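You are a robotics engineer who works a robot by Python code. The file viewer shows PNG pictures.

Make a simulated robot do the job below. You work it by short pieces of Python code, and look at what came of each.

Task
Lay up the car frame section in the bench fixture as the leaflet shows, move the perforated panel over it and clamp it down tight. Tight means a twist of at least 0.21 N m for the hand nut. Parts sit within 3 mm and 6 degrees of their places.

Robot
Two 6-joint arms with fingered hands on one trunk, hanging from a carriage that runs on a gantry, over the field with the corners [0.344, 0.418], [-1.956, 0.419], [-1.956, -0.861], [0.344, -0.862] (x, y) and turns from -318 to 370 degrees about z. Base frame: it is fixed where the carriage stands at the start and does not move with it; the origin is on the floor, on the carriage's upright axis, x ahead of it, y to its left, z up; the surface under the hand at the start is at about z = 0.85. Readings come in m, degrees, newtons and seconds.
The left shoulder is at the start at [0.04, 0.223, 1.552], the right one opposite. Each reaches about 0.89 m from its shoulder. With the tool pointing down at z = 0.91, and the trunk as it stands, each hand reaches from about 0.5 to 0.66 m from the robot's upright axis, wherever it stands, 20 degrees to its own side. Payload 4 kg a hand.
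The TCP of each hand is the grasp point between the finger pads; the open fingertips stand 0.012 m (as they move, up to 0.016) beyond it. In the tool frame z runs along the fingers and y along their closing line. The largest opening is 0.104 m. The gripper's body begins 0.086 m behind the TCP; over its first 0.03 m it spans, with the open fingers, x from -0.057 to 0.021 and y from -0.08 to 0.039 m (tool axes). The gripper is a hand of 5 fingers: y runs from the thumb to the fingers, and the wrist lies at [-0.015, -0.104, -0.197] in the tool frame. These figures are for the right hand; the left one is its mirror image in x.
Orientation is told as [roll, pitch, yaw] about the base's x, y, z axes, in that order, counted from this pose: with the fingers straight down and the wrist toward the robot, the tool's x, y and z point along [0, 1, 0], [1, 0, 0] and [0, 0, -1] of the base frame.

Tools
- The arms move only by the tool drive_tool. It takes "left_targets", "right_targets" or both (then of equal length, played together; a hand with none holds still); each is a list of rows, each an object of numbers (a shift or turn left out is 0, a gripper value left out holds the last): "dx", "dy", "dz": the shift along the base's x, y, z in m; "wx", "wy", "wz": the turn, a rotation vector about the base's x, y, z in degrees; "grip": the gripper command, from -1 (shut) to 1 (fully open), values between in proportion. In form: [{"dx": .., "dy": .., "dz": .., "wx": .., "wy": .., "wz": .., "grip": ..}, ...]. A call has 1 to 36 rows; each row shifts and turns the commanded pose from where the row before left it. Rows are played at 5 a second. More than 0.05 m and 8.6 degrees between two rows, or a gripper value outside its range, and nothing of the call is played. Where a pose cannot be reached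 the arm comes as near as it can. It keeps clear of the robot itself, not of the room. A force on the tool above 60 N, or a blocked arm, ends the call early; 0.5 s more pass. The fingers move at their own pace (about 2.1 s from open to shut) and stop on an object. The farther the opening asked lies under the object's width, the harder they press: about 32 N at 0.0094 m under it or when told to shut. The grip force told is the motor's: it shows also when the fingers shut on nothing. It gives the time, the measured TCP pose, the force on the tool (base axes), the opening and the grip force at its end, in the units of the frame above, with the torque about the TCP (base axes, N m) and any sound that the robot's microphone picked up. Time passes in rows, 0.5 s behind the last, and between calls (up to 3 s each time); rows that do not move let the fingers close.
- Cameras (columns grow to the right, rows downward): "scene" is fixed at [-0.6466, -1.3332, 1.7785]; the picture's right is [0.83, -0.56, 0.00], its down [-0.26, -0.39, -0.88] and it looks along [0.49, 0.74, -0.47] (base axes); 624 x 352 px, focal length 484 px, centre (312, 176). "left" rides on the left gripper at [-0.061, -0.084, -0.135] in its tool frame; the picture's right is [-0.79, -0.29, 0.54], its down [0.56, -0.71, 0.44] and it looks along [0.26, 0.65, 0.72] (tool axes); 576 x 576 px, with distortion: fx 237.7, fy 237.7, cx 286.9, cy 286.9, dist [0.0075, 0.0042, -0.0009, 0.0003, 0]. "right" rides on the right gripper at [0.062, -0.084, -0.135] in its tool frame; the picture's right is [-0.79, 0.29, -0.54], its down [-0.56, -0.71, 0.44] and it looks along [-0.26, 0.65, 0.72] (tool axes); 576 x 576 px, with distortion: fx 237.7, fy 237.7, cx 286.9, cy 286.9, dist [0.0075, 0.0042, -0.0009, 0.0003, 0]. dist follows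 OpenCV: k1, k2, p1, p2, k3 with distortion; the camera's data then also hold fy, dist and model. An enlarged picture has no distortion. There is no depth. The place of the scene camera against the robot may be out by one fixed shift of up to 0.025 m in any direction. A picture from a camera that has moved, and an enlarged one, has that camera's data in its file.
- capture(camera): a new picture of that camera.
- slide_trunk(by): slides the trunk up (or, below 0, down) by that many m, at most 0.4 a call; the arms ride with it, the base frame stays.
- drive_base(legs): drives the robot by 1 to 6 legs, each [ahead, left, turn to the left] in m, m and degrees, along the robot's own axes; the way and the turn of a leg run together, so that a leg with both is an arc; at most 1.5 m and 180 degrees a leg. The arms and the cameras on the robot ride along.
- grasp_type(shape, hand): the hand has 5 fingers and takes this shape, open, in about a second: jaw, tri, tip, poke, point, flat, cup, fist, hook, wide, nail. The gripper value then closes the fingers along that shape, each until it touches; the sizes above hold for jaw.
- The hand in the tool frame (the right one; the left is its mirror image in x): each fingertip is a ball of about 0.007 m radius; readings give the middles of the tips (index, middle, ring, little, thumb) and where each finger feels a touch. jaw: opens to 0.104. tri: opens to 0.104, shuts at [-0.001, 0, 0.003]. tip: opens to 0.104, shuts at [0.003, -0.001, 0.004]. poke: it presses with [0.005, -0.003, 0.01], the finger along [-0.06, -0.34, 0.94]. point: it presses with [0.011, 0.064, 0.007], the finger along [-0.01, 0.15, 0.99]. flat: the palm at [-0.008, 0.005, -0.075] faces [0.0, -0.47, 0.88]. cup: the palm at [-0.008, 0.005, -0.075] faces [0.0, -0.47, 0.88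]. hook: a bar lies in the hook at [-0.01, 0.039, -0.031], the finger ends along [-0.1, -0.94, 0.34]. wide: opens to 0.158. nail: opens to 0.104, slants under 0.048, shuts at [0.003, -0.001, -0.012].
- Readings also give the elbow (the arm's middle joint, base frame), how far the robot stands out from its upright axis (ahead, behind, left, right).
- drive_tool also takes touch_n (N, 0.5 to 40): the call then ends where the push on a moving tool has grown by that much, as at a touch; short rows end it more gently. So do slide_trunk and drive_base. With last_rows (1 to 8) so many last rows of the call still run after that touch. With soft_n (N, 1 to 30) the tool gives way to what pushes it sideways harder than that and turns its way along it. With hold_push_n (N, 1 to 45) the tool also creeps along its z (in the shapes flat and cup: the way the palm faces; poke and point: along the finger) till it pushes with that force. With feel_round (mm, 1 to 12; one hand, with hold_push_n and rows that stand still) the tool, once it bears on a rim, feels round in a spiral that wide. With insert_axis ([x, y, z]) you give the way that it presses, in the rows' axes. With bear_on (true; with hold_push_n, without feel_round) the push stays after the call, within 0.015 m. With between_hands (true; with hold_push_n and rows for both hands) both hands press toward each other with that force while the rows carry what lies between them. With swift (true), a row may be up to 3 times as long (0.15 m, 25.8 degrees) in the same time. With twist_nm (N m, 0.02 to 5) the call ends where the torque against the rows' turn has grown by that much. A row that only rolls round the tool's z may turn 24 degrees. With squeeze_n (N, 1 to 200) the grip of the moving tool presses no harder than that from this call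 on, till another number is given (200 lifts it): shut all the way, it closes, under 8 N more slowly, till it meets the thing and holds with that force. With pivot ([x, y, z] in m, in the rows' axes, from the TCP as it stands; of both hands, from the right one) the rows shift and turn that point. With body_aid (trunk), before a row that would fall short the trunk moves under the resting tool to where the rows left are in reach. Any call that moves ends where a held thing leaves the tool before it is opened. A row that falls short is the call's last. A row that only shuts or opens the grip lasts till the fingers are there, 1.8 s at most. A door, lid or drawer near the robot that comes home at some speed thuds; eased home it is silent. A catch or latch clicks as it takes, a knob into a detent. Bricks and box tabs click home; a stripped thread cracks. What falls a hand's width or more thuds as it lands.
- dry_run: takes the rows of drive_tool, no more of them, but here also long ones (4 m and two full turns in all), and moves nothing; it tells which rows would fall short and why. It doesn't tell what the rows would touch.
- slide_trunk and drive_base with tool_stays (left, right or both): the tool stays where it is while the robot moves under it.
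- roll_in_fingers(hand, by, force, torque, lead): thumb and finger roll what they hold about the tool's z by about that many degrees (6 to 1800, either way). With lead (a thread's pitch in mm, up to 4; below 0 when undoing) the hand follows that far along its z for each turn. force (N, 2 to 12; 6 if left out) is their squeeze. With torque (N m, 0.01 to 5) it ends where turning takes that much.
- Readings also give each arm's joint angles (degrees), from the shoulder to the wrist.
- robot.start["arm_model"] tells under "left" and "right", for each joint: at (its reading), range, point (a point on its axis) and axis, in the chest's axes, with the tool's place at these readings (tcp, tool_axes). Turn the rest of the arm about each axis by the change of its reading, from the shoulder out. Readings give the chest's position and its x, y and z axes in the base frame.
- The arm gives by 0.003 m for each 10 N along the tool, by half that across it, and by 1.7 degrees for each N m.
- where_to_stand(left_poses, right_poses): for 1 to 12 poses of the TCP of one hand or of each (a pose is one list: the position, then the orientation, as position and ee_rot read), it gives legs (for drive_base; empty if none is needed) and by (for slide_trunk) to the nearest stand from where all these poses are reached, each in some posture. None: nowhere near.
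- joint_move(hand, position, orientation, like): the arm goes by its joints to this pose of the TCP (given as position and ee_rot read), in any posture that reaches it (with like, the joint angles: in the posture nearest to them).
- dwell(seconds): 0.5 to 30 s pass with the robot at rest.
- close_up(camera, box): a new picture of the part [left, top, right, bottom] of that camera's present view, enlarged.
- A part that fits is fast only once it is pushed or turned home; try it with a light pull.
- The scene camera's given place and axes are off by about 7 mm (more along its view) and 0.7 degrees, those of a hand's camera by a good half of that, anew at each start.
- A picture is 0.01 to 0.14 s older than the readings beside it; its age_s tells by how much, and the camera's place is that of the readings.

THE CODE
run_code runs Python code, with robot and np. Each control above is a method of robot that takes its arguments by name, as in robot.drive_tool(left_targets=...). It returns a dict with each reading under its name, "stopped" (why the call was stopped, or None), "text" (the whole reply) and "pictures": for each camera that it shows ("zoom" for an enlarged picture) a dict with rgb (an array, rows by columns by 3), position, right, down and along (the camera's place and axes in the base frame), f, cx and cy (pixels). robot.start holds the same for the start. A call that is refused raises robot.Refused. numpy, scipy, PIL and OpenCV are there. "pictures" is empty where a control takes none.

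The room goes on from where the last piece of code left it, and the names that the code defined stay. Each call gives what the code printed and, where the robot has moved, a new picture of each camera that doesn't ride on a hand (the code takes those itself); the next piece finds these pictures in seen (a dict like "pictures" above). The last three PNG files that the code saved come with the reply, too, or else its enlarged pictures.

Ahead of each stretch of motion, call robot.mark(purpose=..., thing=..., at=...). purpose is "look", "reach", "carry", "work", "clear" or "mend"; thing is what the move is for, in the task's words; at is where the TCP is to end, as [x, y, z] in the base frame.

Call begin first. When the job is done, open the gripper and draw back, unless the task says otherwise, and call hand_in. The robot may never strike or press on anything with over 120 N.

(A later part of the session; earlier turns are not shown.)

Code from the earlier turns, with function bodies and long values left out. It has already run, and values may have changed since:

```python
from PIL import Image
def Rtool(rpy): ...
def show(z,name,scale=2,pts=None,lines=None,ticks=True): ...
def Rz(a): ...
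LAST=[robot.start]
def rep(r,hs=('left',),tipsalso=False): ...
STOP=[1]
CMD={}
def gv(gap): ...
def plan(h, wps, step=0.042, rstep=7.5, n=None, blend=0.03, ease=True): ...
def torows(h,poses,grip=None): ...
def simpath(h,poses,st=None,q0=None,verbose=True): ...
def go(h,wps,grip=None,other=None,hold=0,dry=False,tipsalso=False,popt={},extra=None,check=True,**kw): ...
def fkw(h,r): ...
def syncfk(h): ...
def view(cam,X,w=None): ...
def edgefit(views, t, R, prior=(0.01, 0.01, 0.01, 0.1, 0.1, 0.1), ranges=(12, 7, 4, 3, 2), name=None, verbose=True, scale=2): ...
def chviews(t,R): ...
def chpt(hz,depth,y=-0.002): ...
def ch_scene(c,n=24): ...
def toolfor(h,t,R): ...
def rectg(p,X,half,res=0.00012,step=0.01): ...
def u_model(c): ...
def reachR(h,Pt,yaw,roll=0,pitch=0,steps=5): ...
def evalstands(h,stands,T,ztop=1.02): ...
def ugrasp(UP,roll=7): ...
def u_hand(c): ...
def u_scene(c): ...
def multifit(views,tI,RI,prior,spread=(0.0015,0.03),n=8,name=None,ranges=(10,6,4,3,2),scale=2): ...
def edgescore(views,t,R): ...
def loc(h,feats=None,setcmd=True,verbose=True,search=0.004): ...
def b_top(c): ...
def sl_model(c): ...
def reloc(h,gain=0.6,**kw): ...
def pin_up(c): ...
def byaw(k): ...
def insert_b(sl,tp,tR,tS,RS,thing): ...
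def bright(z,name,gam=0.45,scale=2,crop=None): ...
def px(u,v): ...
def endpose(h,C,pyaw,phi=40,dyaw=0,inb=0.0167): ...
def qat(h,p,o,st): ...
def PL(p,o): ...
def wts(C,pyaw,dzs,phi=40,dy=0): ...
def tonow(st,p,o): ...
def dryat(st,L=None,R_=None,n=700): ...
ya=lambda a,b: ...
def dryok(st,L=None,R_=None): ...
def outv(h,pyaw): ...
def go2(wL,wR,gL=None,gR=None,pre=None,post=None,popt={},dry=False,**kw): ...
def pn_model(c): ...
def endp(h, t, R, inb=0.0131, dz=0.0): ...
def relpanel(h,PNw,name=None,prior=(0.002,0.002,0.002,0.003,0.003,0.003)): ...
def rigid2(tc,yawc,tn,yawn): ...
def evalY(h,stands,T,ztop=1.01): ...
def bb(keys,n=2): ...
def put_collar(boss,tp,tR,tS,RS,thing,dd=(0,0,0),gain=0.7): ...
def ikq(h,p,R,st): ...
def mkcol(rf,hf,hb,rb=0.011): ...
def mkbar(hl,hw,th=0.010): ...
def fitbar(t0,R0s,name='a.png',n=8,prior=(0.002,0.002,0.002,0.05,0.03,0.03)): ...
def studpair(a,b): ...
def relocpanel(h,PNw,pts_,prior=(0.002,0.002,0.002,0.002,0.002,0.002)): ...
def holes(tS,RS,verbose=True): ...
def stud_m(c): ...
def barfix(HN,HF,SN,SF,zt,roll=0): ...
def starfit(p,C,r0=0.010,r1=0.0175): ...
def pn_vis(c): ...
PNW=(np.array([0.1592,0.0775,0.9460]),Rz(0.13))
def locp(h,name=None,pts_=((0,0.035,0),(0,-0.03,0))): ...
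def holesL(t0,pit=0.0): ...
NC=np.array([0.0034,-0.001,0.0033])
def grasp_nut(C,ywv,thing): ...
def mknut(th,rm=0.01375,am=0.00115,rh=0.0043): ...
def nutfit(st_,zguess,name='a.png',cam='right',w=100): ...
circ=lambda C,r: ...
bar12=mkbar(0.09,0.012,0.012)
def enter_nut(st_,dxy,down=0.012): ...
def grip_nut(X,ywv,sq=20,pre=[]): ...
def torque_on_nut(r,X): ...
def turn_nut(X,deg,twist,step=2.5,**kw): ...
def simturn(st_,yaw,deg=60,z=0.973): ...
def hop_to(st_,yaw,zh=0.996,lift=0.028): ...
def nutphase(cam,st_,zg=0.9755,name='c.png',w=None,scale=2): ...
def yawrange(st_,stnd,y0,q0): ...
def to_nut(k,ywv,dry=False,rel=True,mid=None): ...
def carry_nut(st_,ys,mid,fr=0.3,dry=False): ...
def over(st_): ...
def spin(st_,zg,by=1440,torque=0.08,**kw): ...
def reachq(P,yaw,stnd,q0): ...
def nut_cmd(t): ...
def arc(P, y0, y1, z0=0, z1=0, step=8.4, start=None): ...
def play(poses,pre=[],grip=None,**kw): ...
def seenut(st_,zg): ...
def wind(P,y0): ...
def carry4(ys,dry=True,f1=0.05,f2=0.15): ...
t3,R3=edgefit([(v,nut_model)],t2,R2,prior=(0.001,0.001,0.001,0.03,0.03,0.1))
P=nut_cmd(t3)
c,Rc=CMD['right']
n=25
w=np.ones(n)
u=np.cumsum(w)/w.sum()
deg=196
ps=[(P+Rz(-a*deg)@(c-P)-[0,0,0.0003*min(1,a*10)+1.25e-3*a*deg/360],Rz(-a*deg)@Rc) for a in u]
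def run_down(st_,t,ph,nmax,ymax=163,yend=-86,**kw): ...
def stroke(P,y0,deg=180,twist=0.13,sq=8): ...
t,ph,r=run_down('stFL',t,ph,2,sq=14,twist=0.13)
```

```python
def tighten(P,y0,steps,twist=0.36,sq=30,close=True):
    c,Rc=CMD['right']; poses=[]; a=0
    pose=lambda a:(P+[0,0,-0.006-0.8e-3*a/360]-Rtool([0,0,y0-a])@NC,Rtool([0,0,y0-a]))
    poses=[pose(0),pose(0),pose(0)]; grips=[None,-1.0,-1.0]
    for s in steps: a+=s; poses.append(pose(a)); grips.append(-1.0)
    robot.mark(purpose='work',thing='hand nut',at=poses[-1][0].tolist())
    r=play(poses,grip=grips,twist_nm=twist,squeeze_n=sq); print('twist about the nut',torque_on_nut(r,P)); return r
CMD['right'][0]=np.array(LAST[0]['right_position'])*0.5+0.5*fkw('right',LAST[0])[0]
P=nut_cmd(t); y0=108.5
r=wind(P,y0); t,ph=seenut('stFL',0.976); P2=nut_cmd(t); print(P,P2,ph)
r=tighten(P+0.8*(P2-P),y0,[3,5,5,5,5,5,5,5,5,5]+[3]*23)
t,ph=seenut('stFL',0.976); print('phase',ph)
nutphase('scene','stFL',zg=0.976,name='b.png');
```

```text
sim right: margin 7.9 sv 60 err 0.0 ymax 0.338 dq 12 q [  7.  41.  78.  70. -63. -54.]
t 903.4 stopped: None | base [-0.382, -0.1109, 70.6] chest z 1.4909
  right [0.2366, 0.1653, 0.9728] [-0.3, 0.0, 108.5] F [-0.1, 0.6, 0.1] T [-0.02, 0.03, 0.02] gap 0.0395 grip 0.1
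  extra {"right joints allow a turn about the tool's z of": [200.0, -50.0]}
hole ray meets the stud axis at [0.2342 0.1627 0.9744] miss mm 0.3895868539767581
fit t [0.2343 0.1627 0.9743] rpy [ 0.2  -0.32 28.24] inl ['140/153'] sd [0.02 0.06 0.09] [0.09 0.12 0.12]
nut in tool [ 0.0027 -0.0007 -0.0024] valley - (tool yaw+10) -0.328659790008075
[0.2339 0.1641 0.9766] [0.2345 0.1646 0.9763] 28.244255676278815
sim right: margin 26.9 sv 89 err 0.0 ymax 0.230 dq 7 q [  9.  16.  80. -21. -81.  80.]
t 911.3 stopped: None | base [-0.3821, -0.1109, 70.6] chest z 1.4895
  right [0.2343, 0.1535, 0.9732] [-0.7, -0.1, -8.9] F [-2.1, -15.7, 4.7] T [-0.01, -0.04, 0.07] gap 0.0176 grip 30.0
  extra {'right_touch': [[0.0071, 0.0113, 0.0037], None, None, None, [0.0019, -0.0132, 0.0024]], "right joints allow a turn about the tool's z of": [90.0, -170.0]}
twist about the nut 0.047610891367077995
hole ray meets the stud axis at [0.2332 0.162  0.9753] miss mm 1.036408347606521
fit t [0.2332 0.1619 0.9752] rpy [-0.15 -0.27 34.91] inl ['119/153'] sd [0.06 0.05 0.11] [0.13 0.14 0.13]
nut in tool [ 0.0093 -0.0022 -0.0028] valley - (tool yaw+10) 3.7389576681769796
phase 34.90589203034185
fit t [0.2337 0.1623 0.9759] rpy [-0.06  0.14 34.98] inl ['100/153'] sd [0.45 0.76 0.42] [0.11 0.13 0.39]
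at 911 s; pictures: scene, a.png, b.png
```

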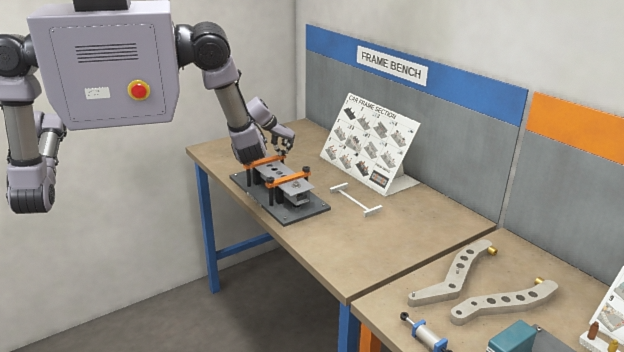

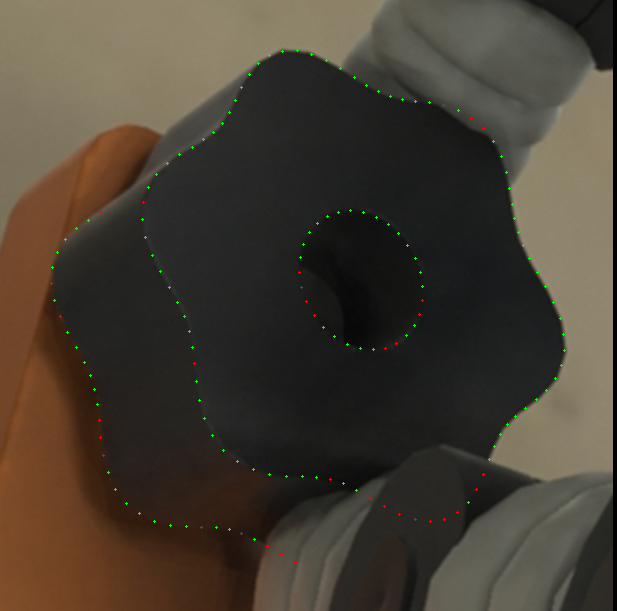

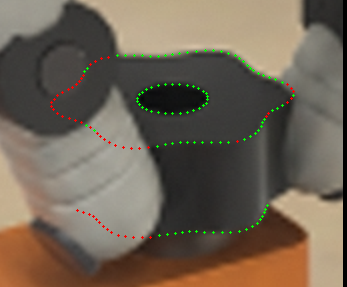

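```python
robot.mark(purpose='mend',thing='hand nut',at=CMD['right'][0].tolist())
r=robot.drive_tool(right_targets=[dict(grip=gv(0.040))]); rep(r,('right',),True); STOP[0]+=1
print('cmd',CMD['right'][0]); CMD['right'][0]=np.array(LAST[0]['right_position'])*0.5+0.5*fkw('right',LAST[0])[0]
t,ph=seenut('stFL',0.976); print(ph,nut_cmd(t))
nutphase('scene','stFL',zg=0.976,name='b.png');
```

```text
t 913.8 stopped: None | base [-0.382, -0.1109, 70.6] chest z 1.4897
  right [0.2345, 0.1526, 0.9736] [-1.0, -0.2, -8.9] F [0.0, -0.1, -0.1] T [-0.02, 0.0, 0.03] gap 0.0416 grip 0.1
   tips [[0.008, 0.0266, 0.0035], [-0.0105, -0.0041, -0.048], [-0.0258, -0.0064, -0.0556], [-0.0428, -0.0092, -0.0628], [-0.0006, -0.0284, 0.0029]] q [8.1, 16.3, 0.0, 80.5, -20.5, -82.0, 79.5]
  extra {'left_mean force': [-0.08, -0.05, 0.14], 'right_mean force': [-0.23, -2.04, 0.56], "right joints allow a turn about the tool's z of": [100.0, -180.0]}
cmd [0.2348 0.161  0.9734]
hole ray meets the stud axis at [0.233  0.1619 0.9781] miss mm 1.190153885901735
fit t [0.2345 0.1606 0.9755] rpy [-0.15 -0.13 31.62] inl ['142/154'] sd [0.04 0.04 0.08] [0.11 0.09 0.11]
nut in tool [ 0.0095 -0.0023 -0.0024] valley - (tool yaw+10) 0.4168791470291069
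31.62037130241057 [0.234  0.1624 0.9755]
fit t [0.2338 0.1625 0.9758] rpy [ 0.    0.09 31.8 ] inl ['140/153'] sd [0.44 0.74 0.4 ] [0.1 0.1 0.3]
at 914 s; pictures: scene, a.png, b.png
```

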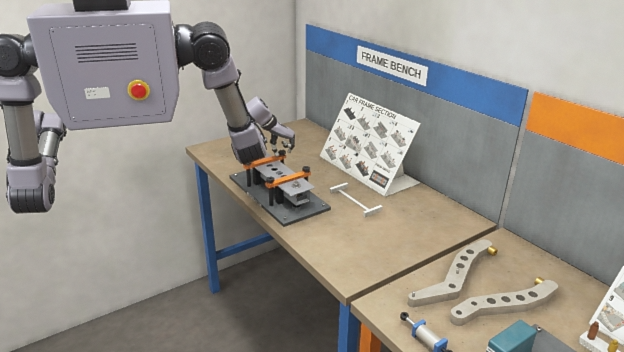

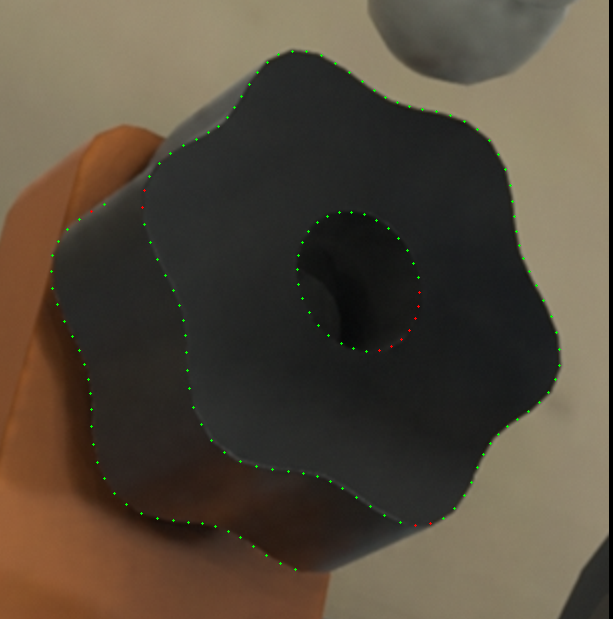

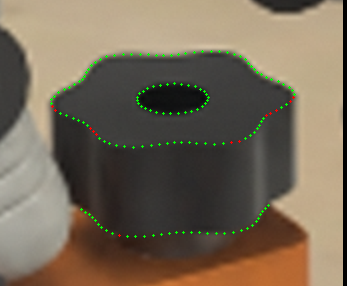

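```python
P=nut_cmd(t); y0=-8.4
g=P+[0,0,-0.006]-Rtool([0,0,y0])@NC
robot.mark(purpose='reach',thing='hand nut',at=g.tolist())
r=go('right',[(g,Rtool([0,0,y0]))],popt=dict(step=0.005))
t,ph=seenut('stFL',0.976); P2=nut_cmd(t); print(P,P2,ph)
r=tighten(P+0.8*(P2-P),y0,[2.5]*22,twist=0.25,sq=20)
t,ph=seenut('stFL',0.976); print('phase',ph)
```

```text
sim right: margin 26.9 sv 132 err 0.0 ymax 0.228 dq 1 q [  9.  16.  80. -21. -81.  80.]
t 914.6 stopped: None | base [-0.382, -0.1109, 70.6] chest z 1.4897
  right [0.2349, 0.1656, 0.9724] [-0.3, 0.1, -8.9] F [0.7, -0.2, -1.0] T [0.03, 0.01, -0.01] gap 0.0404 grip 0.1
  extra {"right joints allow a turn about the tool's z of": [90.0, -170.0]}
  fk-cmd mm [ 0.6  6.9 -0.6]
hole ray meets the stud axis at [0.2336 0.1626 0.9767] miss mm 0.272468137065804
fit t [0.2343 0.1619 0.9755] rpy [-0.04 -0.22 31.7 ] inl ['115/153'] sd [0.06 0.05 0.11] [0.14 0.12 0.14]
nut in tool [-0.0032 -0.0001 -0.0027] valley - (tool yaw+10) 0.4855212002881757
[0.234  0.1624 0.9755] [0.2339 0.1558 0.9755] 31.697419860606775
sim right: margin 10.1 sv 90 err 0.0 ymax 0.313 dq 3 q [  27.   13.   55.  -18. -105.  124.]
t 921.5 stopped: None | base [-0.382, -0.1109, 70.6] chest z 1.4897
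  right [0.236, 0.1635, 0.9727] [0.5, 0.1, -63.3] F [6.4, 3.9, -0.2] T [0.0, -0.01, 0.19] gap 0.0204 grip 19.8
  extra {'right_touch': [[0.0034, 0.0147, 0.0039], None, None, None, [-0.0017, -0.0143, 0.0029]], "right joints allow a turn about the tool's z of": [40.0, -230.0]}
twist about the nut 0.1569438017521964
hole ray meets the stud axis at [0.2345 0.1627 0.9766] miss mm 0.6405067900948019
fit t [0.2344 0.1621 0.9758] rpy [-0.29  0.03 45.53] inl ['106/153'] sd [0.02 0.09 0.13] [0.14 0.15 0.15]
nut in tool [-0.0008  0.0003 -0.003 ] valley - (tool yaw+10) 8.766891648500547
phase 45.5303343481507
at 921 s; pictures: scene, a.png
```

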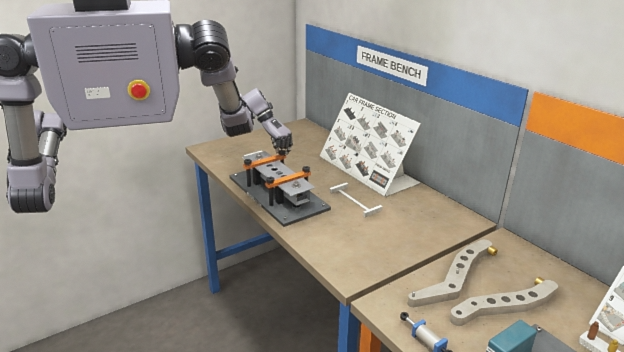

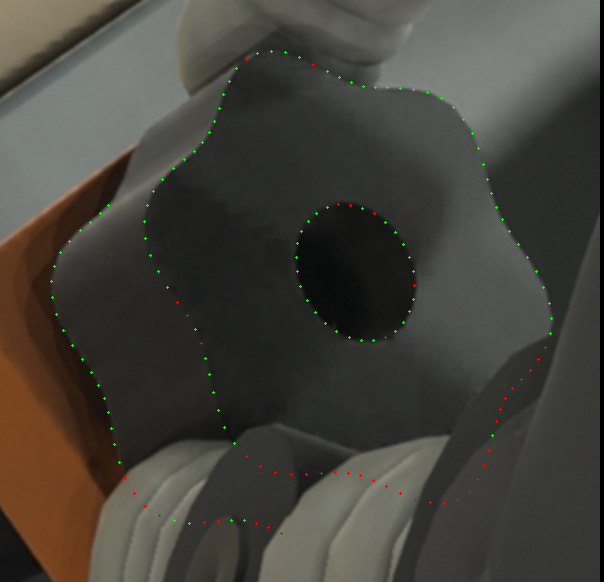

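```python
y0=5.5
r=wind(P2,y0)
t,ph=seenut('stFL',0.976); P3=nut_cmd(t); print(P2,P3,ph,'cmd',CMD['right'][0])
```

```text
sim right: margin 11.2 sv 95 err 0.0 ymax 0.307 dq 6 q [  3.  19.  86. -15. -74.  69.]
t 926.0 stopped: None | base [-0.382, -0.1109, 70.6] chest z 1.4897
  right [0.2352, 0.1612, 0.9726] [-0.3, -0.3, 5.5] F [0.1, 0.2, 0.4] T [-0.01, 0.0, 0.01] gap 0.0404 grip 0.0
  extra {"right joints allow a turn about the tool's z of": [100.0, -160.0]}
hole ray meets the stud axis at [0.2333 0.1618 0.9775] miss mm 1.1579611751255625
fit t [0.2347 0.161  0.9753] rpy [-0.28  0.14 46.04] inl ['140/153'] sd [0.05 0.03 0.08] [0.11 0.1  0.11]
nut in tool [ 0.0018 -0.0005 -0.0024] valley - (tool yaw+10) 0.5875627373612389
[0.2339 0.1558 0.9755] [0.2346 0.1543 0.9752] 46.042836049353035 cmd [0.2352 0.1525 0.9728]
at 926 s; pictures: scene, a.png
```

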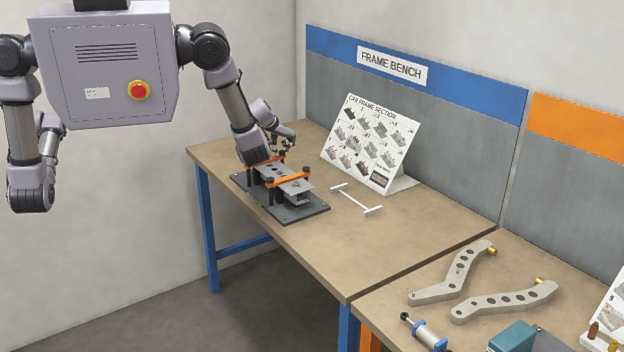

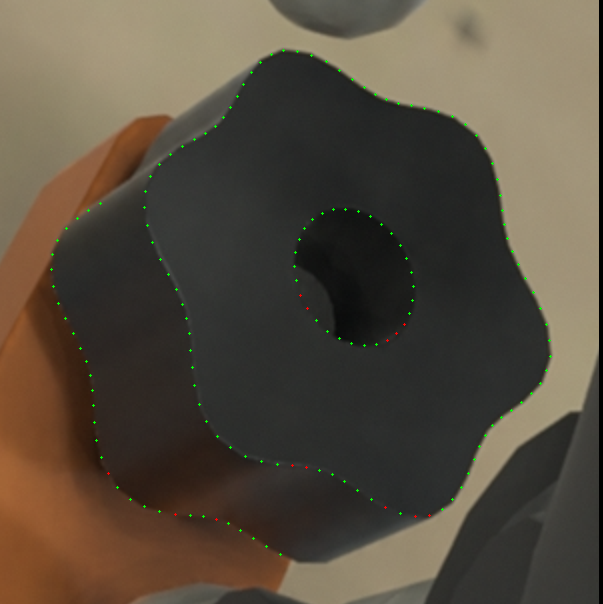

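```python
off=np.array([0,0.0085,0]); CMD['right'][0]=CMD['right'][0]+off
Pt=P2+0.7*(P3-P2)+off
r=tighten(Pt,6.0,[2]*21,twist=0.30,sq=26)
t,ph=seenut('stFL',0.976); print('phase',ph)
```

```text
sim right: margin 20.7 sv 116 err 0.0 ymax 0.278 dq 2 q [ 18.  13.  68. -24. -94. 101.]
t 932.0 stopped: None | base [-0.382, -0.1109, 70.6] chest z 1.4897
  right [0.233, 0.1602, 0.9721] [0.3, 0.0, -35.4] F [1.8, 2.4, -0.4] T [0.02, -0.01, 0.33] gap 0.0185 grip 26.1
  extra {'right_touch': [[0.0054, 0.0134, 0.0042], None, None, None, [-0.0001, -0.015, 0.0025]], "right joints allow a turn about the tool's z of": [60.0, -200.0]}
twist about the nut 0.3320823665055324
hole ray meets the stud axis at [0.2346 0.1631 0.9755] miss mm 0.83747856201967
fit t [0.2348 0.1627 0.975 ] rpy [ 0.15 -0.31 12.08] inl ['125/153'] sd [0.03 0.06 0.1 ] [0.11 0.14 0.13]
nut in tool [ 0.0025 -0.0011 -0.003 ] valley - (tool yaw+10) 7.504355708208266
phase 12.080645139567142
at 932 s; pictures: scene, a.png
```

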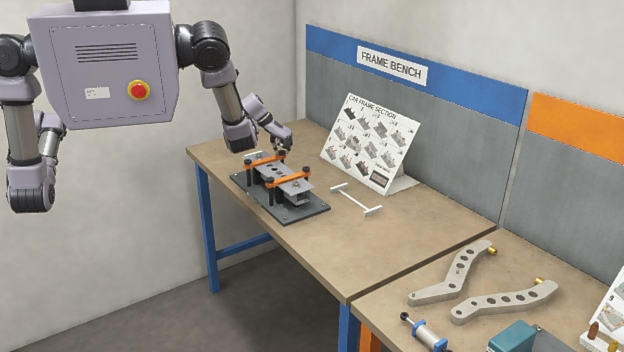

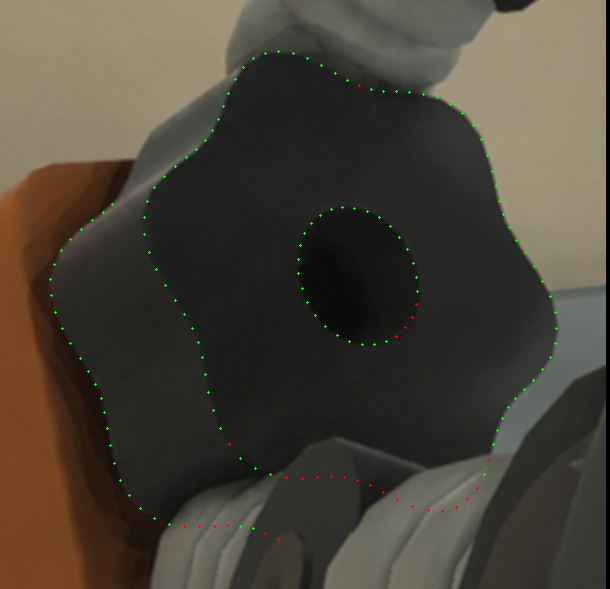

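```python
ps=[(Pt+[0,0,-0.0061]-Rtool([0,0,y])@NC,Rtool([0,0,y])) for y in np.arange(-38,-49,-2.)]
robot.mark(purpose='work',thing='hand nut',at=ps[-1][0].tolist())
r=play(ps,twist_nm=0.07); print('twist about the nut',torque_on_nut(r,Pt))
t,ph=seenut('stFL',0.976); print('phase',ph)
for s_ in ('stFR','stNR','stNL'): nutphase('scene',s_,name=s_+'.png')
```

```text
sim right: margin 15.8 sv 105 err 0.0 ymax 0.297 dq 2 q [ 22.  13.  62. -22. -99. 111.]
t 934.3 stopped: stopped in row 6 (right hand): the torque grew by the amount asked; the commanded pose is now the measured one | base [-0.382, -0.1109, 70.6] chest z 1.4897
  right [0.2317, 0.1608, 0.9736] [0.0, 0.2, -45.4] F [-0.9, -0.5, 1.6] T [0.03, -0.03, 0.34] gap 0.0184 grip 25.8
  extra {'right_touch': [[0.0058, 0.0115, 0.0034], None, None, None, [0.0013, -0.0145, 0.0033]], "right joints allow a turn about the tool's z of": [50.0, -210.0], 'stopped in row 6 (right hand)': 'the torque grew by the amount asked; the commanded pose is now the measured one'}
twist about the nut 0.3391797167048909
hole ray meets the stud axis at [0.2337 0.1628 0.9759] miss mm 0.1609914673504575
fit t [0.2338 0.162  0.9748] rpy [-0.11 -0.24  0.1 ] inl ['120/153'] sd [0.02 0.07 0.1 ] [0.11 0.14 0.13]
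nut in tool [ 0.0029 -0.0012 -0.003 ] valley - (tool yaw+10) 5.438541456816637
phase 0.09562461501446487
fit t [ 0.2337 -0.0075  0.9755] rpy [ 0.02 -0.11 37.42] inl ['130/153'] sd [0.47 0.7  0.43] [0.1  0.1  0.29]
fit t [ 0.0842 -0.0065  0.9753] rpy [ 0.07 -0.2  47.01] inl ['142/154'] sd [0.4  0.72 0.44] [0.1  0.1  0.27]
fit t [0.0841 0.1632 0.9756] rpy [ 0.1  -0.09 29.36] inl ['138/153'] sd [0.37 0.76 0.41] [0.09 0.11 0.28]
at 934 s; pictures: scene, stFR.png, stNR.png, stNL.png
```

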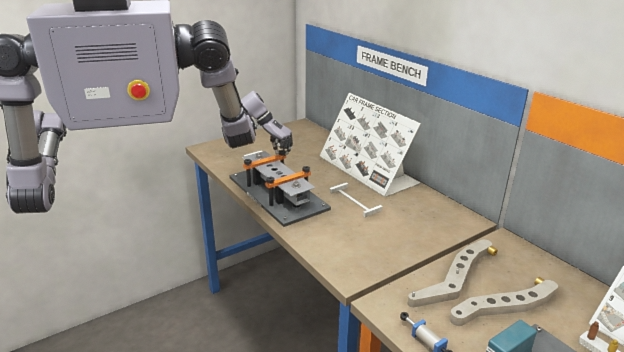

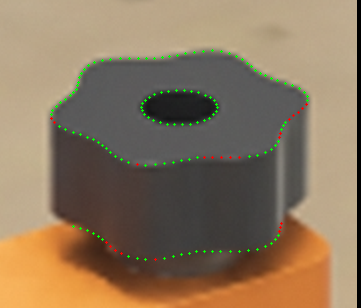

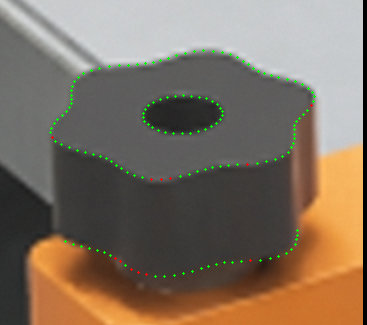

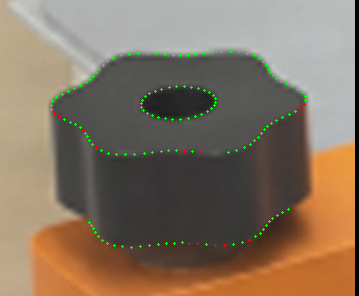

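```python
phFL=ph
r=hop_to('stNL',49.3)
t,ph=seenut('stNL',0.9756); print(ph,nut_cmd(t))
nutphase('scene','stFL',name='b.png');
```

```text
sim right: margin 13.0 sv 114 err 0.0 ymax 0.295 dq 7 q [-12.  10. 112.  -6. -67.  27.]
t 938.9 stopped: None | base [-0.382, -0.1109, 70.6] chest z 1.4897
  right [0.0877, 0.1607, 0.9944] [0.1, 0.1, 48.6] F [0.0, 0.6, -0.2] T [-0.04, 0.0, -0.01] gap 0.0401 grip 0.1
  extra {"right joints allow a turn about the tool's z of": [100.0, -130.0]}
hole ray meets the stud axis at [0.0842 0.1615 0.9765] miss mm 1.4707253978310602
fit t [0.0848 0.1616 0.9755] rpy [ 0.08 -0.49 29.25] inl ['137/153'] sd [0.06 0.02 0.11] [0.14 0.11 0.13]
nut in tool [0.0033 0.0004 0.0199] valley - (tool yaw+10) 0.6576358451949318
29.25108544192244 [0.0848 0.1637 0.9761]
fit t [0.234  0.1629 0.9753] rpy [ 0.04 -0.02 -0.25] inl ['134/153'] sd [0.44 0.75 0.41] [0.1  0.11 0.32]
at 939 s; pictures: scene, a.png, b.png
```

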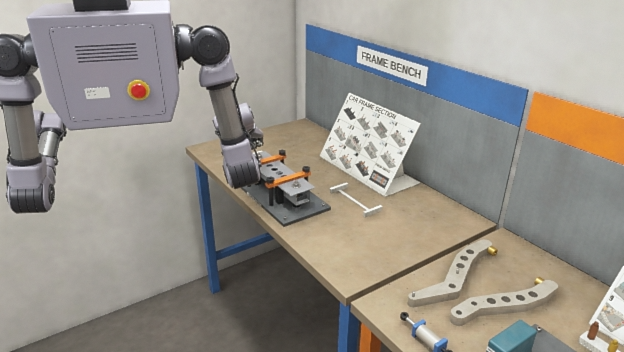

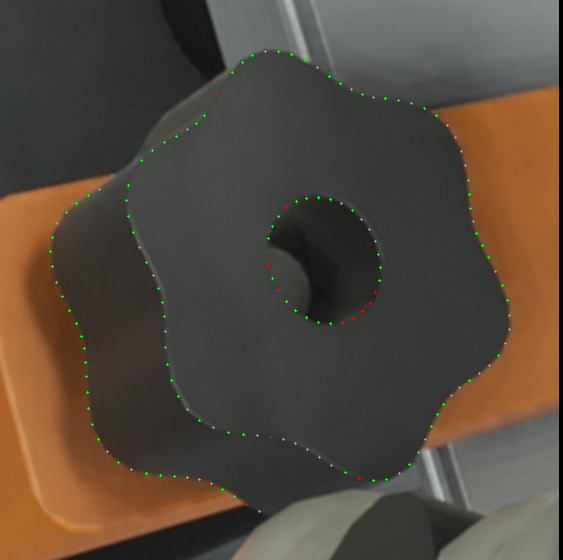

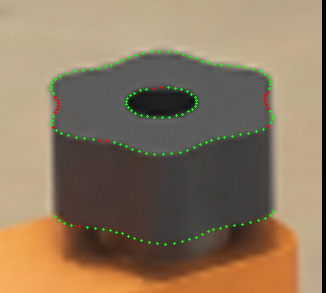

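```python
P=nut_cmd(t); y0=49.6; Rg=Rtool([0,0,y0]); g=P+[0,0,-0.006]-Rg@NC
robot.mark(purpose='reach',thing='hand nut',at=g.tolist())
r=go('right',[(g+[0,0,0.01],Rg),(g,Rg)],popt=dict(step=0.012,blend=0.004))
t,ph=seenut('stNL',0.9756); P2=nut_cmd(t); print(P,P2,ph)
Pt=P+0.7*(P2-P)
r=tighten(Pt,y0,[2.5]*18,twist=0.33,sq=24)
t,ph=seenut('stNL',0.9756); print('phase',ph)
```

```text
sim right: margin 20.2 sv 123 err 0.0 ymax 0.142 dq 1 q [-12.   9. 108.  -7. -62.  27.]
t 940.0 stopped: None | base [-0.382, -0.1109, 70.6] chest z 1.4897
  right [0.0877, 0.1608, 0.9726] [0.0, 0.0, 49.1] F [0.4, 0.0, 0.4] T [-0.03, 0.0, 0.02] gap 0.0401 grip 0.0
  extra {"right joints allow a turn about the tool's z of": [110.0, -140.0]}
  fk-cmd mm [-0.3 -0.8 -1.5]
hole ray meets the stud axis at [0.084  0.162  0.9766] miss mm 0.9194580207757671
fit t [0.0851 0.1623 0.9752] rpy [ 0.03 -0.49 29.25] inl ['139/153'] sd [0.06 0.02 0.09] [0.12 0.09 0.12]
nut in tool [ 0.0033 -0.0003 -0.0031] valley - (tool yaw+10) 0.13754723067218322
[0.0848 0.1637 0.9761] [0.0853 0.1642 0.9765] 29.249813890879306
sim right: margin 8.5 sv 127 err 0.0 ymax 0.207 dq 2 q [ -4.  -2.  98. -36. -79.  68.]
t 945.8 stopped: None | base [-0.382, -0.1109, 70.6] chest z 1.4907
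  right [0.0866, 0.1542, 0.9727] [-0.6, 0.1, 4.4] F [2.7, -10.7, 0.6] T [-0.03, -0.03, 0.18] gap 0.0192 grip 24.0
  extra {'right_touch': [[0.0066, 0.01, 0.0024], None, None, None, [0.0019, -0.0135, 0.0019]], "right joints allow a turn about the tool's z of": [60.0, -180.0]}
twist about the nut 0.19141460903514879
hole ray meets the stud axis at [0.0836 0.1626 0.9783] miss mm 0.3364691107163565
fit t [0.0849 0.1619 0.9764] rpy [-0.13 -0.01 53.81] inl ['132/153'] sd [0.06 0.03 0.09] [0.12 0.11 0.13]
nut in tool [ 0.0082 -0.0018 -0.0034] valley - (tool yaw+10) 9.324511957065553
phase 53.811448594624004
at 946 s; pictures: scene, a.png
```

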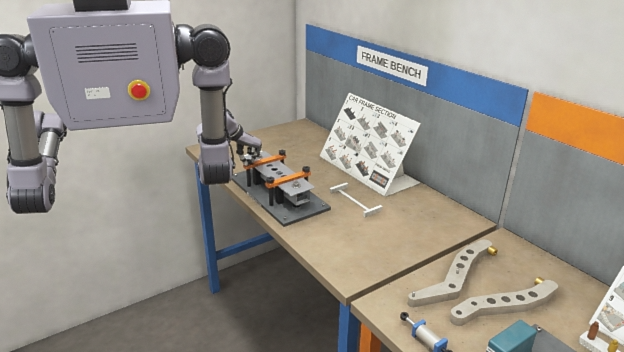

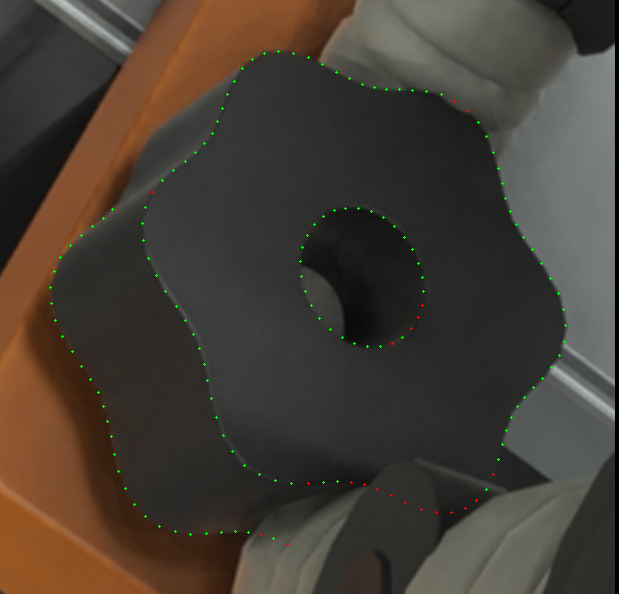

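```python
y0=13.8
ps=arc(Pt,4.6,y0,step=3.0,start=CMD['right'])
robot.mark(purpose='reach',thing='hand nut',at=ps[-1][0].tolist())
r=play(ps,pre=[dict(grip=gv(0.040))])
t,ph=seenut('stNL',0.9756); P3=nut_cmd(t); print(Pt,P3,ph,'cmd',CMD['right'][0])
```

```text
sim right: margin 8.7 sv 131 err 0.0 ymax 0.205 dq 2 q [ -6.  -1. 100. -32. -74.  60.]
t 949.1 stopped: None | base [-0.382, -0.1109, 70.6] chest z 1.4901
  right [0.0869, 0.1615, 0.9726] [-0.2, 0.0, 13.2] F [0.1, 0.6, -0.6] T [0.01, 0.0, 0.0] gap 0.0429 grip 0.1
  extra {"right joints allow a turn about the tool's z of": [70.0, -170.0]}
hole ray meets the stud axis at [0.0837 0.1626 0.9766] miss mm 0.2627698255168815
fit t [0.0849 0.1621 0.9748] rpy [-0.21 -0.09 53.33] inl ['142/153'] sd [0.06 0.02 0.09] [0.11 0.09 0.11]
nut in tool [ 0.0022 -0.0022 -0.0022] valley - (tool yaw+10) 0.014124992612991605
[0.0852 0.1641 0.9764] [0.0843 0.1626 0.9758] 53.32782370931782 cmd [0.087  0.161  0.9737]
at 949 s; pictures: scene, a.png
```

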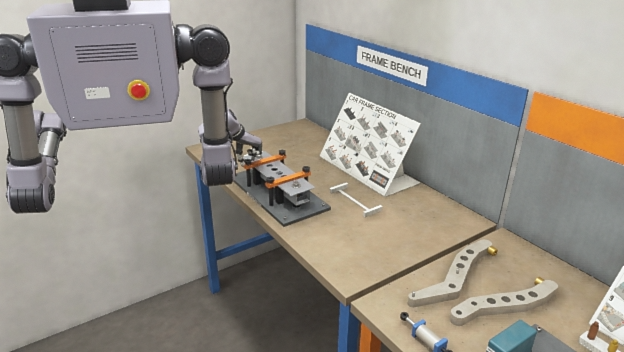

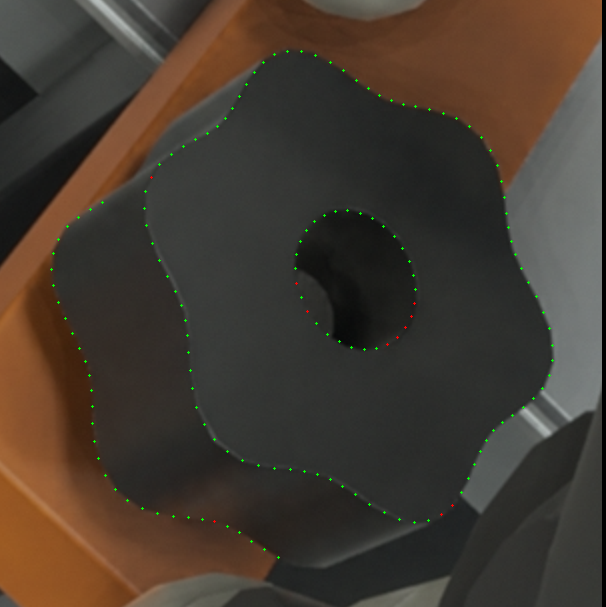

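```python
Pt=P3+CMD['right'][1]@np.array([0.0008,0.0002,0])
r=tighten(Pt,13.8,[2]*24,twist=0.33,sq=26)
t,ph=seenut('stNL',0.9756); print('phase',ph)
```

```text
sim right: margin 6.5 sv 131 err 0.0 ymax 0.274 dq 2 q [   7.   -4.   85.  -41. -101.  101.]
t 957.9 stopped: None | base [-0.382, -0.1109, 70.6] chest z 1.4911
  right [0.08, 0.1543, 0.971] [-0.7, -0.2, -34.2] F [-6.0, -12.4, 3.6] T [-0.03, -0.01, 0.32] gap 0.0205 grip 26.0
  extra {'right_touch': [[0.007, 0.0116, 0.0027], None, None, None, [0.002, -0.0151, 0.0018]], "right joints allow a turn about the tool's z of": [20.0, -220.0]}
twist about the nut 0.31860987501314897
hole ray meets the stud axis at [0.083  0.1625 0.9744] miss mm 0.9056803239561139
fit t [0.083  0.1626 0.9744] rpy [-0.13  0.14 22.33] inl ['128/153'] sd [0.03 0.05 0.08] [0.12 0.13 0.13]
nut in tool [ 0.0091 -0.0025 -0.0041] valley - (tool yaw+10) 16.377280391759342
phase 22.325876461538584
at 958 s; pictures: scene, a.png
```

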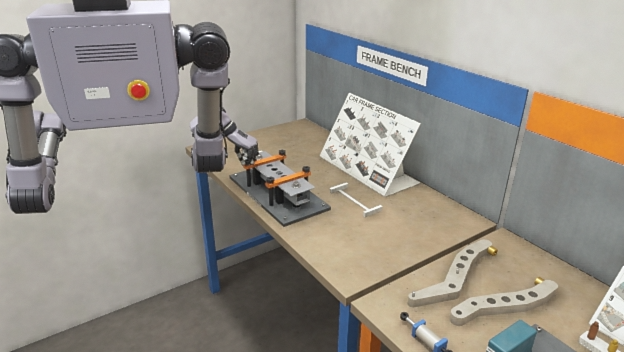

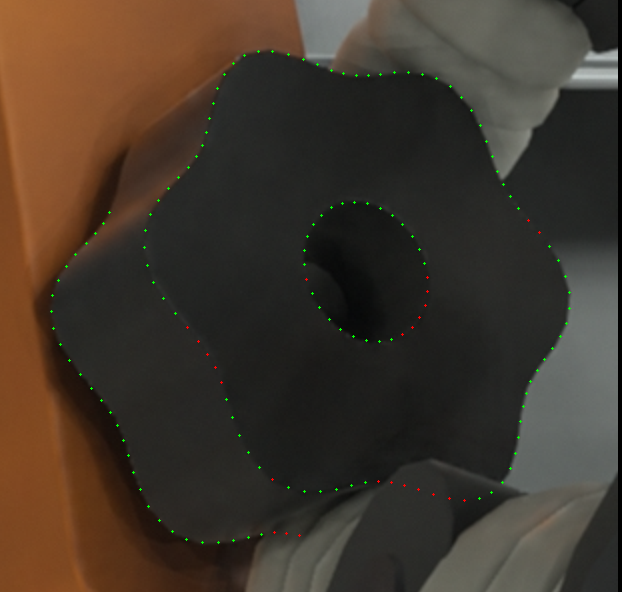

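```python
c,Rc=CMD['right']
for e,yw in (((0.03,0.17,1.09),40),((0.03,0.12,1.09),30),((0.0,0.10,1.09),45),((0.03,0.20,1.09),60)):
    print(e,yw); go('right',[(c+[0,0,0.04],Rc),(np.array(e),Rtool([0,0,yw]))],popt=dict(blend=0.015),grip=1.0,dry=True)
```

```text
(0.03, 0.17, 1.09) 40
sim right: margin 0.5 sv 99 err 0.0 ymax 0.276 dq 7 q [ -6.  -9. 125. -25. -85.  22.]
13 rows; every row is in reach
right fingertips at the last pose, as now bent (base frame): [[0.038, 0.185, 1.087], [0.034, 0.16, 1.148], [0.044, 0.146, 1.155], [0.052, 0.132, 1.16], [0.017, 0.157, 1.088]]
(0.03, 0.12, 1.09) 30
sim right: margin 0.8 sv 91 err 0.0 ymax 0.276 dq 8 q [-12.  -9. 130. -30. -86.  30.]
11 rows; every row is in reach
right fingertips at the last pose, as now bent (base frame): [[0.04, 0.133, 1.086], [0.033, 0.11, 1.147], [0.04, 0.094, 1.154], [0.045, 0.079, 1.159], [0.015, 0.11, 1.087]]
(0.0, 0.1, 1.09) 45
sim right: margin 0.0 sv 78 err 15.7 ymax 0.276 dq 8 q [-20. -11. 138. -22. -81.  15.]
13 rows; right hand would fall short: row 8, 9, 10, 11, 12, 13 (row 8: the arm would meet the robot's body; short by 0.006 m and 4.0 degrees; another posture of the arm reaches the last pose; with body_aid the robot looks for a place from which the rows are in reach)
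right fingertips at the last pose, as now bent (base frame): [[0.006, 0.115, 1.086], [0.005, 0.09, 1.147], [0.017, 0.078, 1.154], [0.026, 0.0
(0.03, 0.2, 1.09) 60
sim right: margin 1.9 sv 97 err 0.0 ymax 0.276 dq 7 q [ -3.  -2. 125.  -8. -85.   8.]
15 rows; every row is in reach
right fingertips at the last pose, as now bent (base frame): [[0.032, 0.216, 1.087], [0.038, 0.192, 1.148], [0.052, 0.183, 1.155], [0.064, 0.172, 1.16], [0.022, 0.184, 1.088]]
at 958 s; pictures: scene
```

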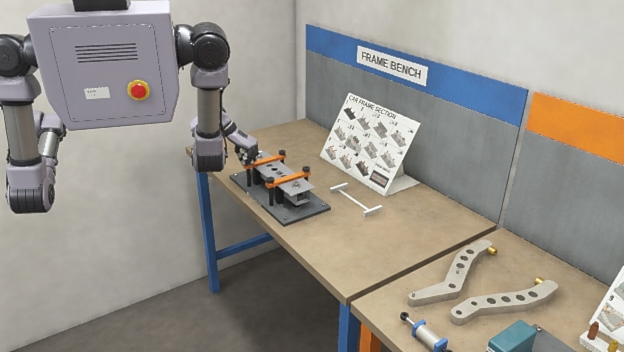

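```python
c,Rc=CMD['right']; e=np.array([0.045,0.20,1.11])
poses=plan('right',[(c+[0,0,0.035],Rtool([0,0,-24])),(e,Rtool([0,0,40]))],blend=0.012)
grips=[None if p[2]<1.02 else 1.0 for p,R in poses]
rows=[dict(grip=gv(0.048))]+torows('right',poses,grips)
lrows=[{}]+[dict(grip=1.0) if g else {} for g in grips]
simpath('right',poses); txt=robot.dry_run(right_targets=rows,left_targets=lrows)['text']; print(txt[:200])
assert 'short' not in txt
robot.mark(purpose='clear',thing='hand nut',at=e.tolist())
r=robot.drive_tool(right_targets=rows,left_targets=lrows); rep(r,('left','right')); STOP[0]+=1; syncfk('right'); syncfk('left')
for s_ in ('stFR','stNR','stFL','stNL'): nutphase('scene',s_,name='n.png')
vs=view('scene',np.array([0.1585,0.0775,0.93]),150); show(vs,'a.png',2)
r0=robot.capture(camera='right')['pictures']['right']; Image.fromarray(r0['rgb']).resize((1152,1152),Image.BICUBIC).save('b.png')
```

```text
sim right: margin 2.3 sv 103 err 0.0 ymax 0.269 dq 9 q [  1.  -7. 122. -24. -89.  22.]
every row is in reach
left fingertips at the last pose, as now bent (base frame): [[-0.542, 0.356, 1.013], [-0.559, 0.358, 1.013], [-0.576, 0.345, 1.076], [-0.592, 0.345, 1.083], [-0.552, 0.321, 1.02]
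t 964.3 stopped: None | base [-0.382, -0.1109, 70.6] chest z 1.4898
  left [-0.5495, 0.3414, 1.0204] [0.1, 10.1, 85.7] F [-0.2, -0.2, 0.4] T [0.03, -0.01, 0.0] gap 0.0962 grip 0.1
  right [0.0459, 0.2002, 1.1082] [-0.2, -0.2, 39.2] F [0.8, 0.2, 0.0] T [-0.01, 0.0, -0.02] gap 0.104 grip 0.1
  extra {"left joints allow a turn about the tool's z of": [110.0, -90.0], "right joints allow a turn about the tool's z of": [10.0, -130.0]}
fit t [ 0.2338 -0.0074  0.9754] rpy [ 0.03 -0.08 37.52] inl ['134/153'] sd [0.46 0.7  0.43] [0.1  0.1  0.29]
fit t [ 0.0843 -0.0065  0.9753] rpy [ 0.08 -0.17 46.82] inl ['145/154'] sd [0.4  0.72 0.44] [0.1  0.1  0.27]
fit t [0.234  0.1629 0.9753] rpy [ 0.07 -0.05 -0.37] inl ['133/153'] sd [0.44 0.75 0.41] [0.09 0.11 0.33]
fit t [0.0844 0.1636 0.9753] rpy [ 0.19 -0.06 21.  ] inl ['138/153'] sd [0.38 0.77 0.42] [0.09 0.11 0.32]
at 967 s; pictures: scene, n.png, a.png, b.png
```

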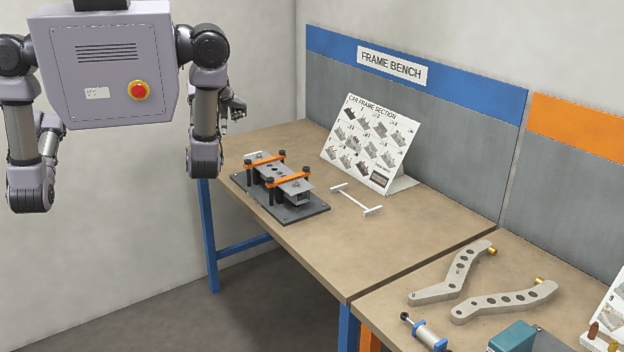

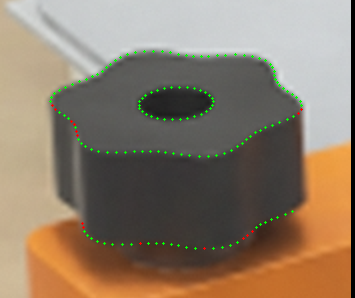

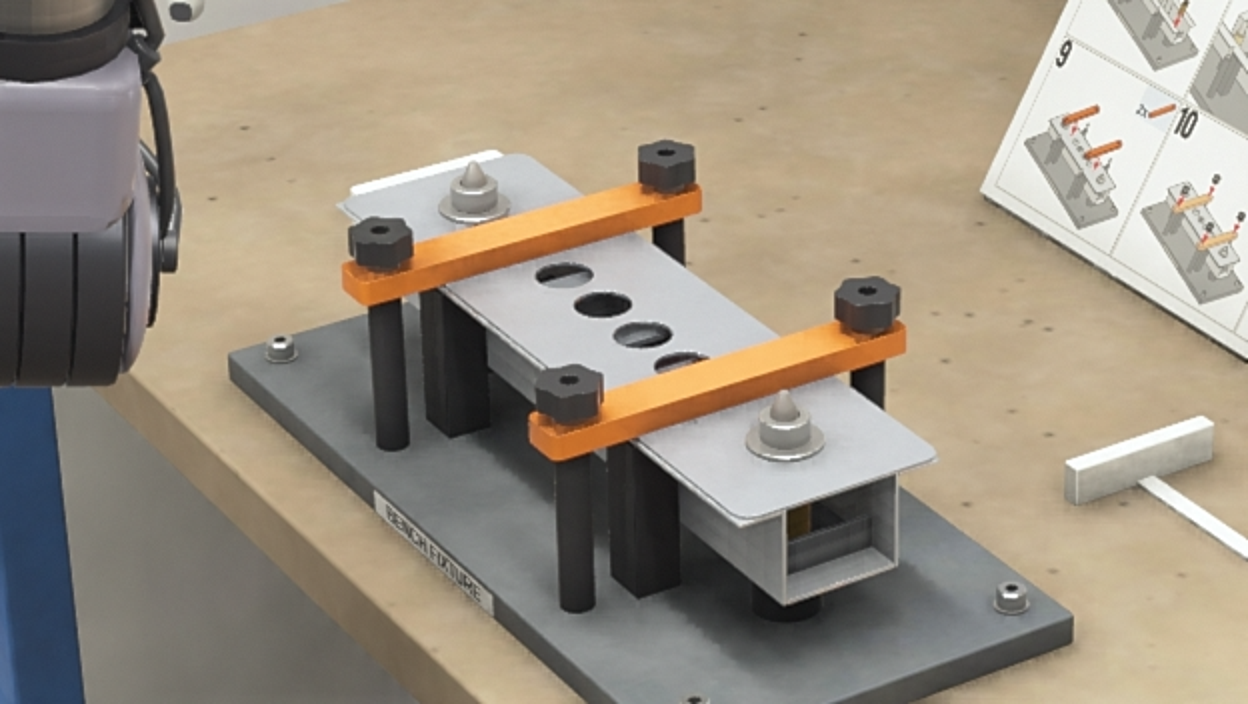

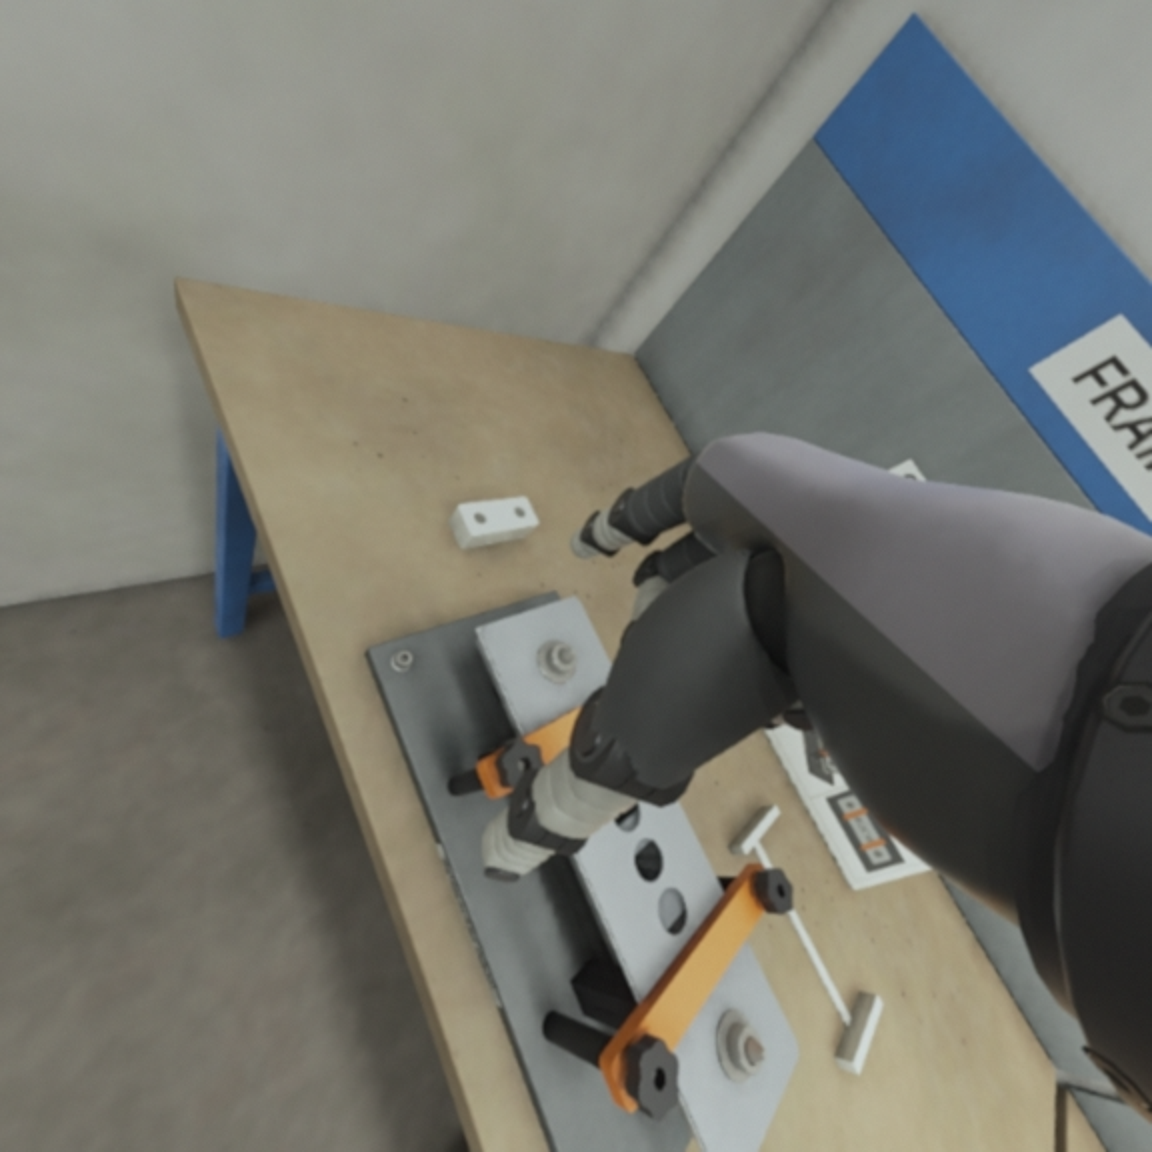

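```python
vp=[view('scene',np.array([0.1585,0.0775,0.946])+[0,d,0],80) for d in (-0.1,0.1)]
edgefit([(v,pn_vis) for v in vp],*PNW,prior=(0.003,0.003,0.0005,0.005,0.005,0.02),ranges=(7,4,3,2),name='a.png',scale=1)
for y in (-0.0075,0.1625):
    edgefit([(view('scene',np.array([0.1585,y,0.956]),70),bar12)],np.array([0.1585,y,0.958]),np.eye(3),prior=(0.003,0.003,0.0005,0.005,0.005,0.03),ranges=(7,4,3,2))
s0=np.asarray(robot.start['pictures']['scene']['rgb']); s1=np.asarray(robot.capture(camera='scene')['pictures']['scene']['rgb'])
Image.fromarray(np.vstack([s0,s1]).astype('uint8')).resize((1248,1408),Image.BICUBIC).save('b.png')
zz=robot.close_up(camera='scene',box=[318,88,428,198])['pictures']['zoom']; Image.fromarray(zz['rgb']).resize((zz['rgb'].shape[1]*2,zz['rgb'].shape[0]*2),Image.BICUBIC).save('c.png')
```

```text
fit t [0.1593 0.078  0.9458] rpy [-0.06  0.15 -0.05] inl ['211/244', '210/244'] sd [0.44 0.77 0.46] [0.04 0.05 0.05]
fit t [ 0.1589 -0.0066  0.9576] rpy [-0.09  0.1  -0.01] inl ['144/204'] sd [0.46 0.74 0.47] [0.14 0.07 0.13]
fit t [0.1573 0.1636 0.9576] rpy [-0.17  0.2   0.05] inl ['138/204'] sd [0.46 0.84 0.47] [0.14 0.1  0.17]
at 971 s; pictures: a.png, b.png, c.png
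```

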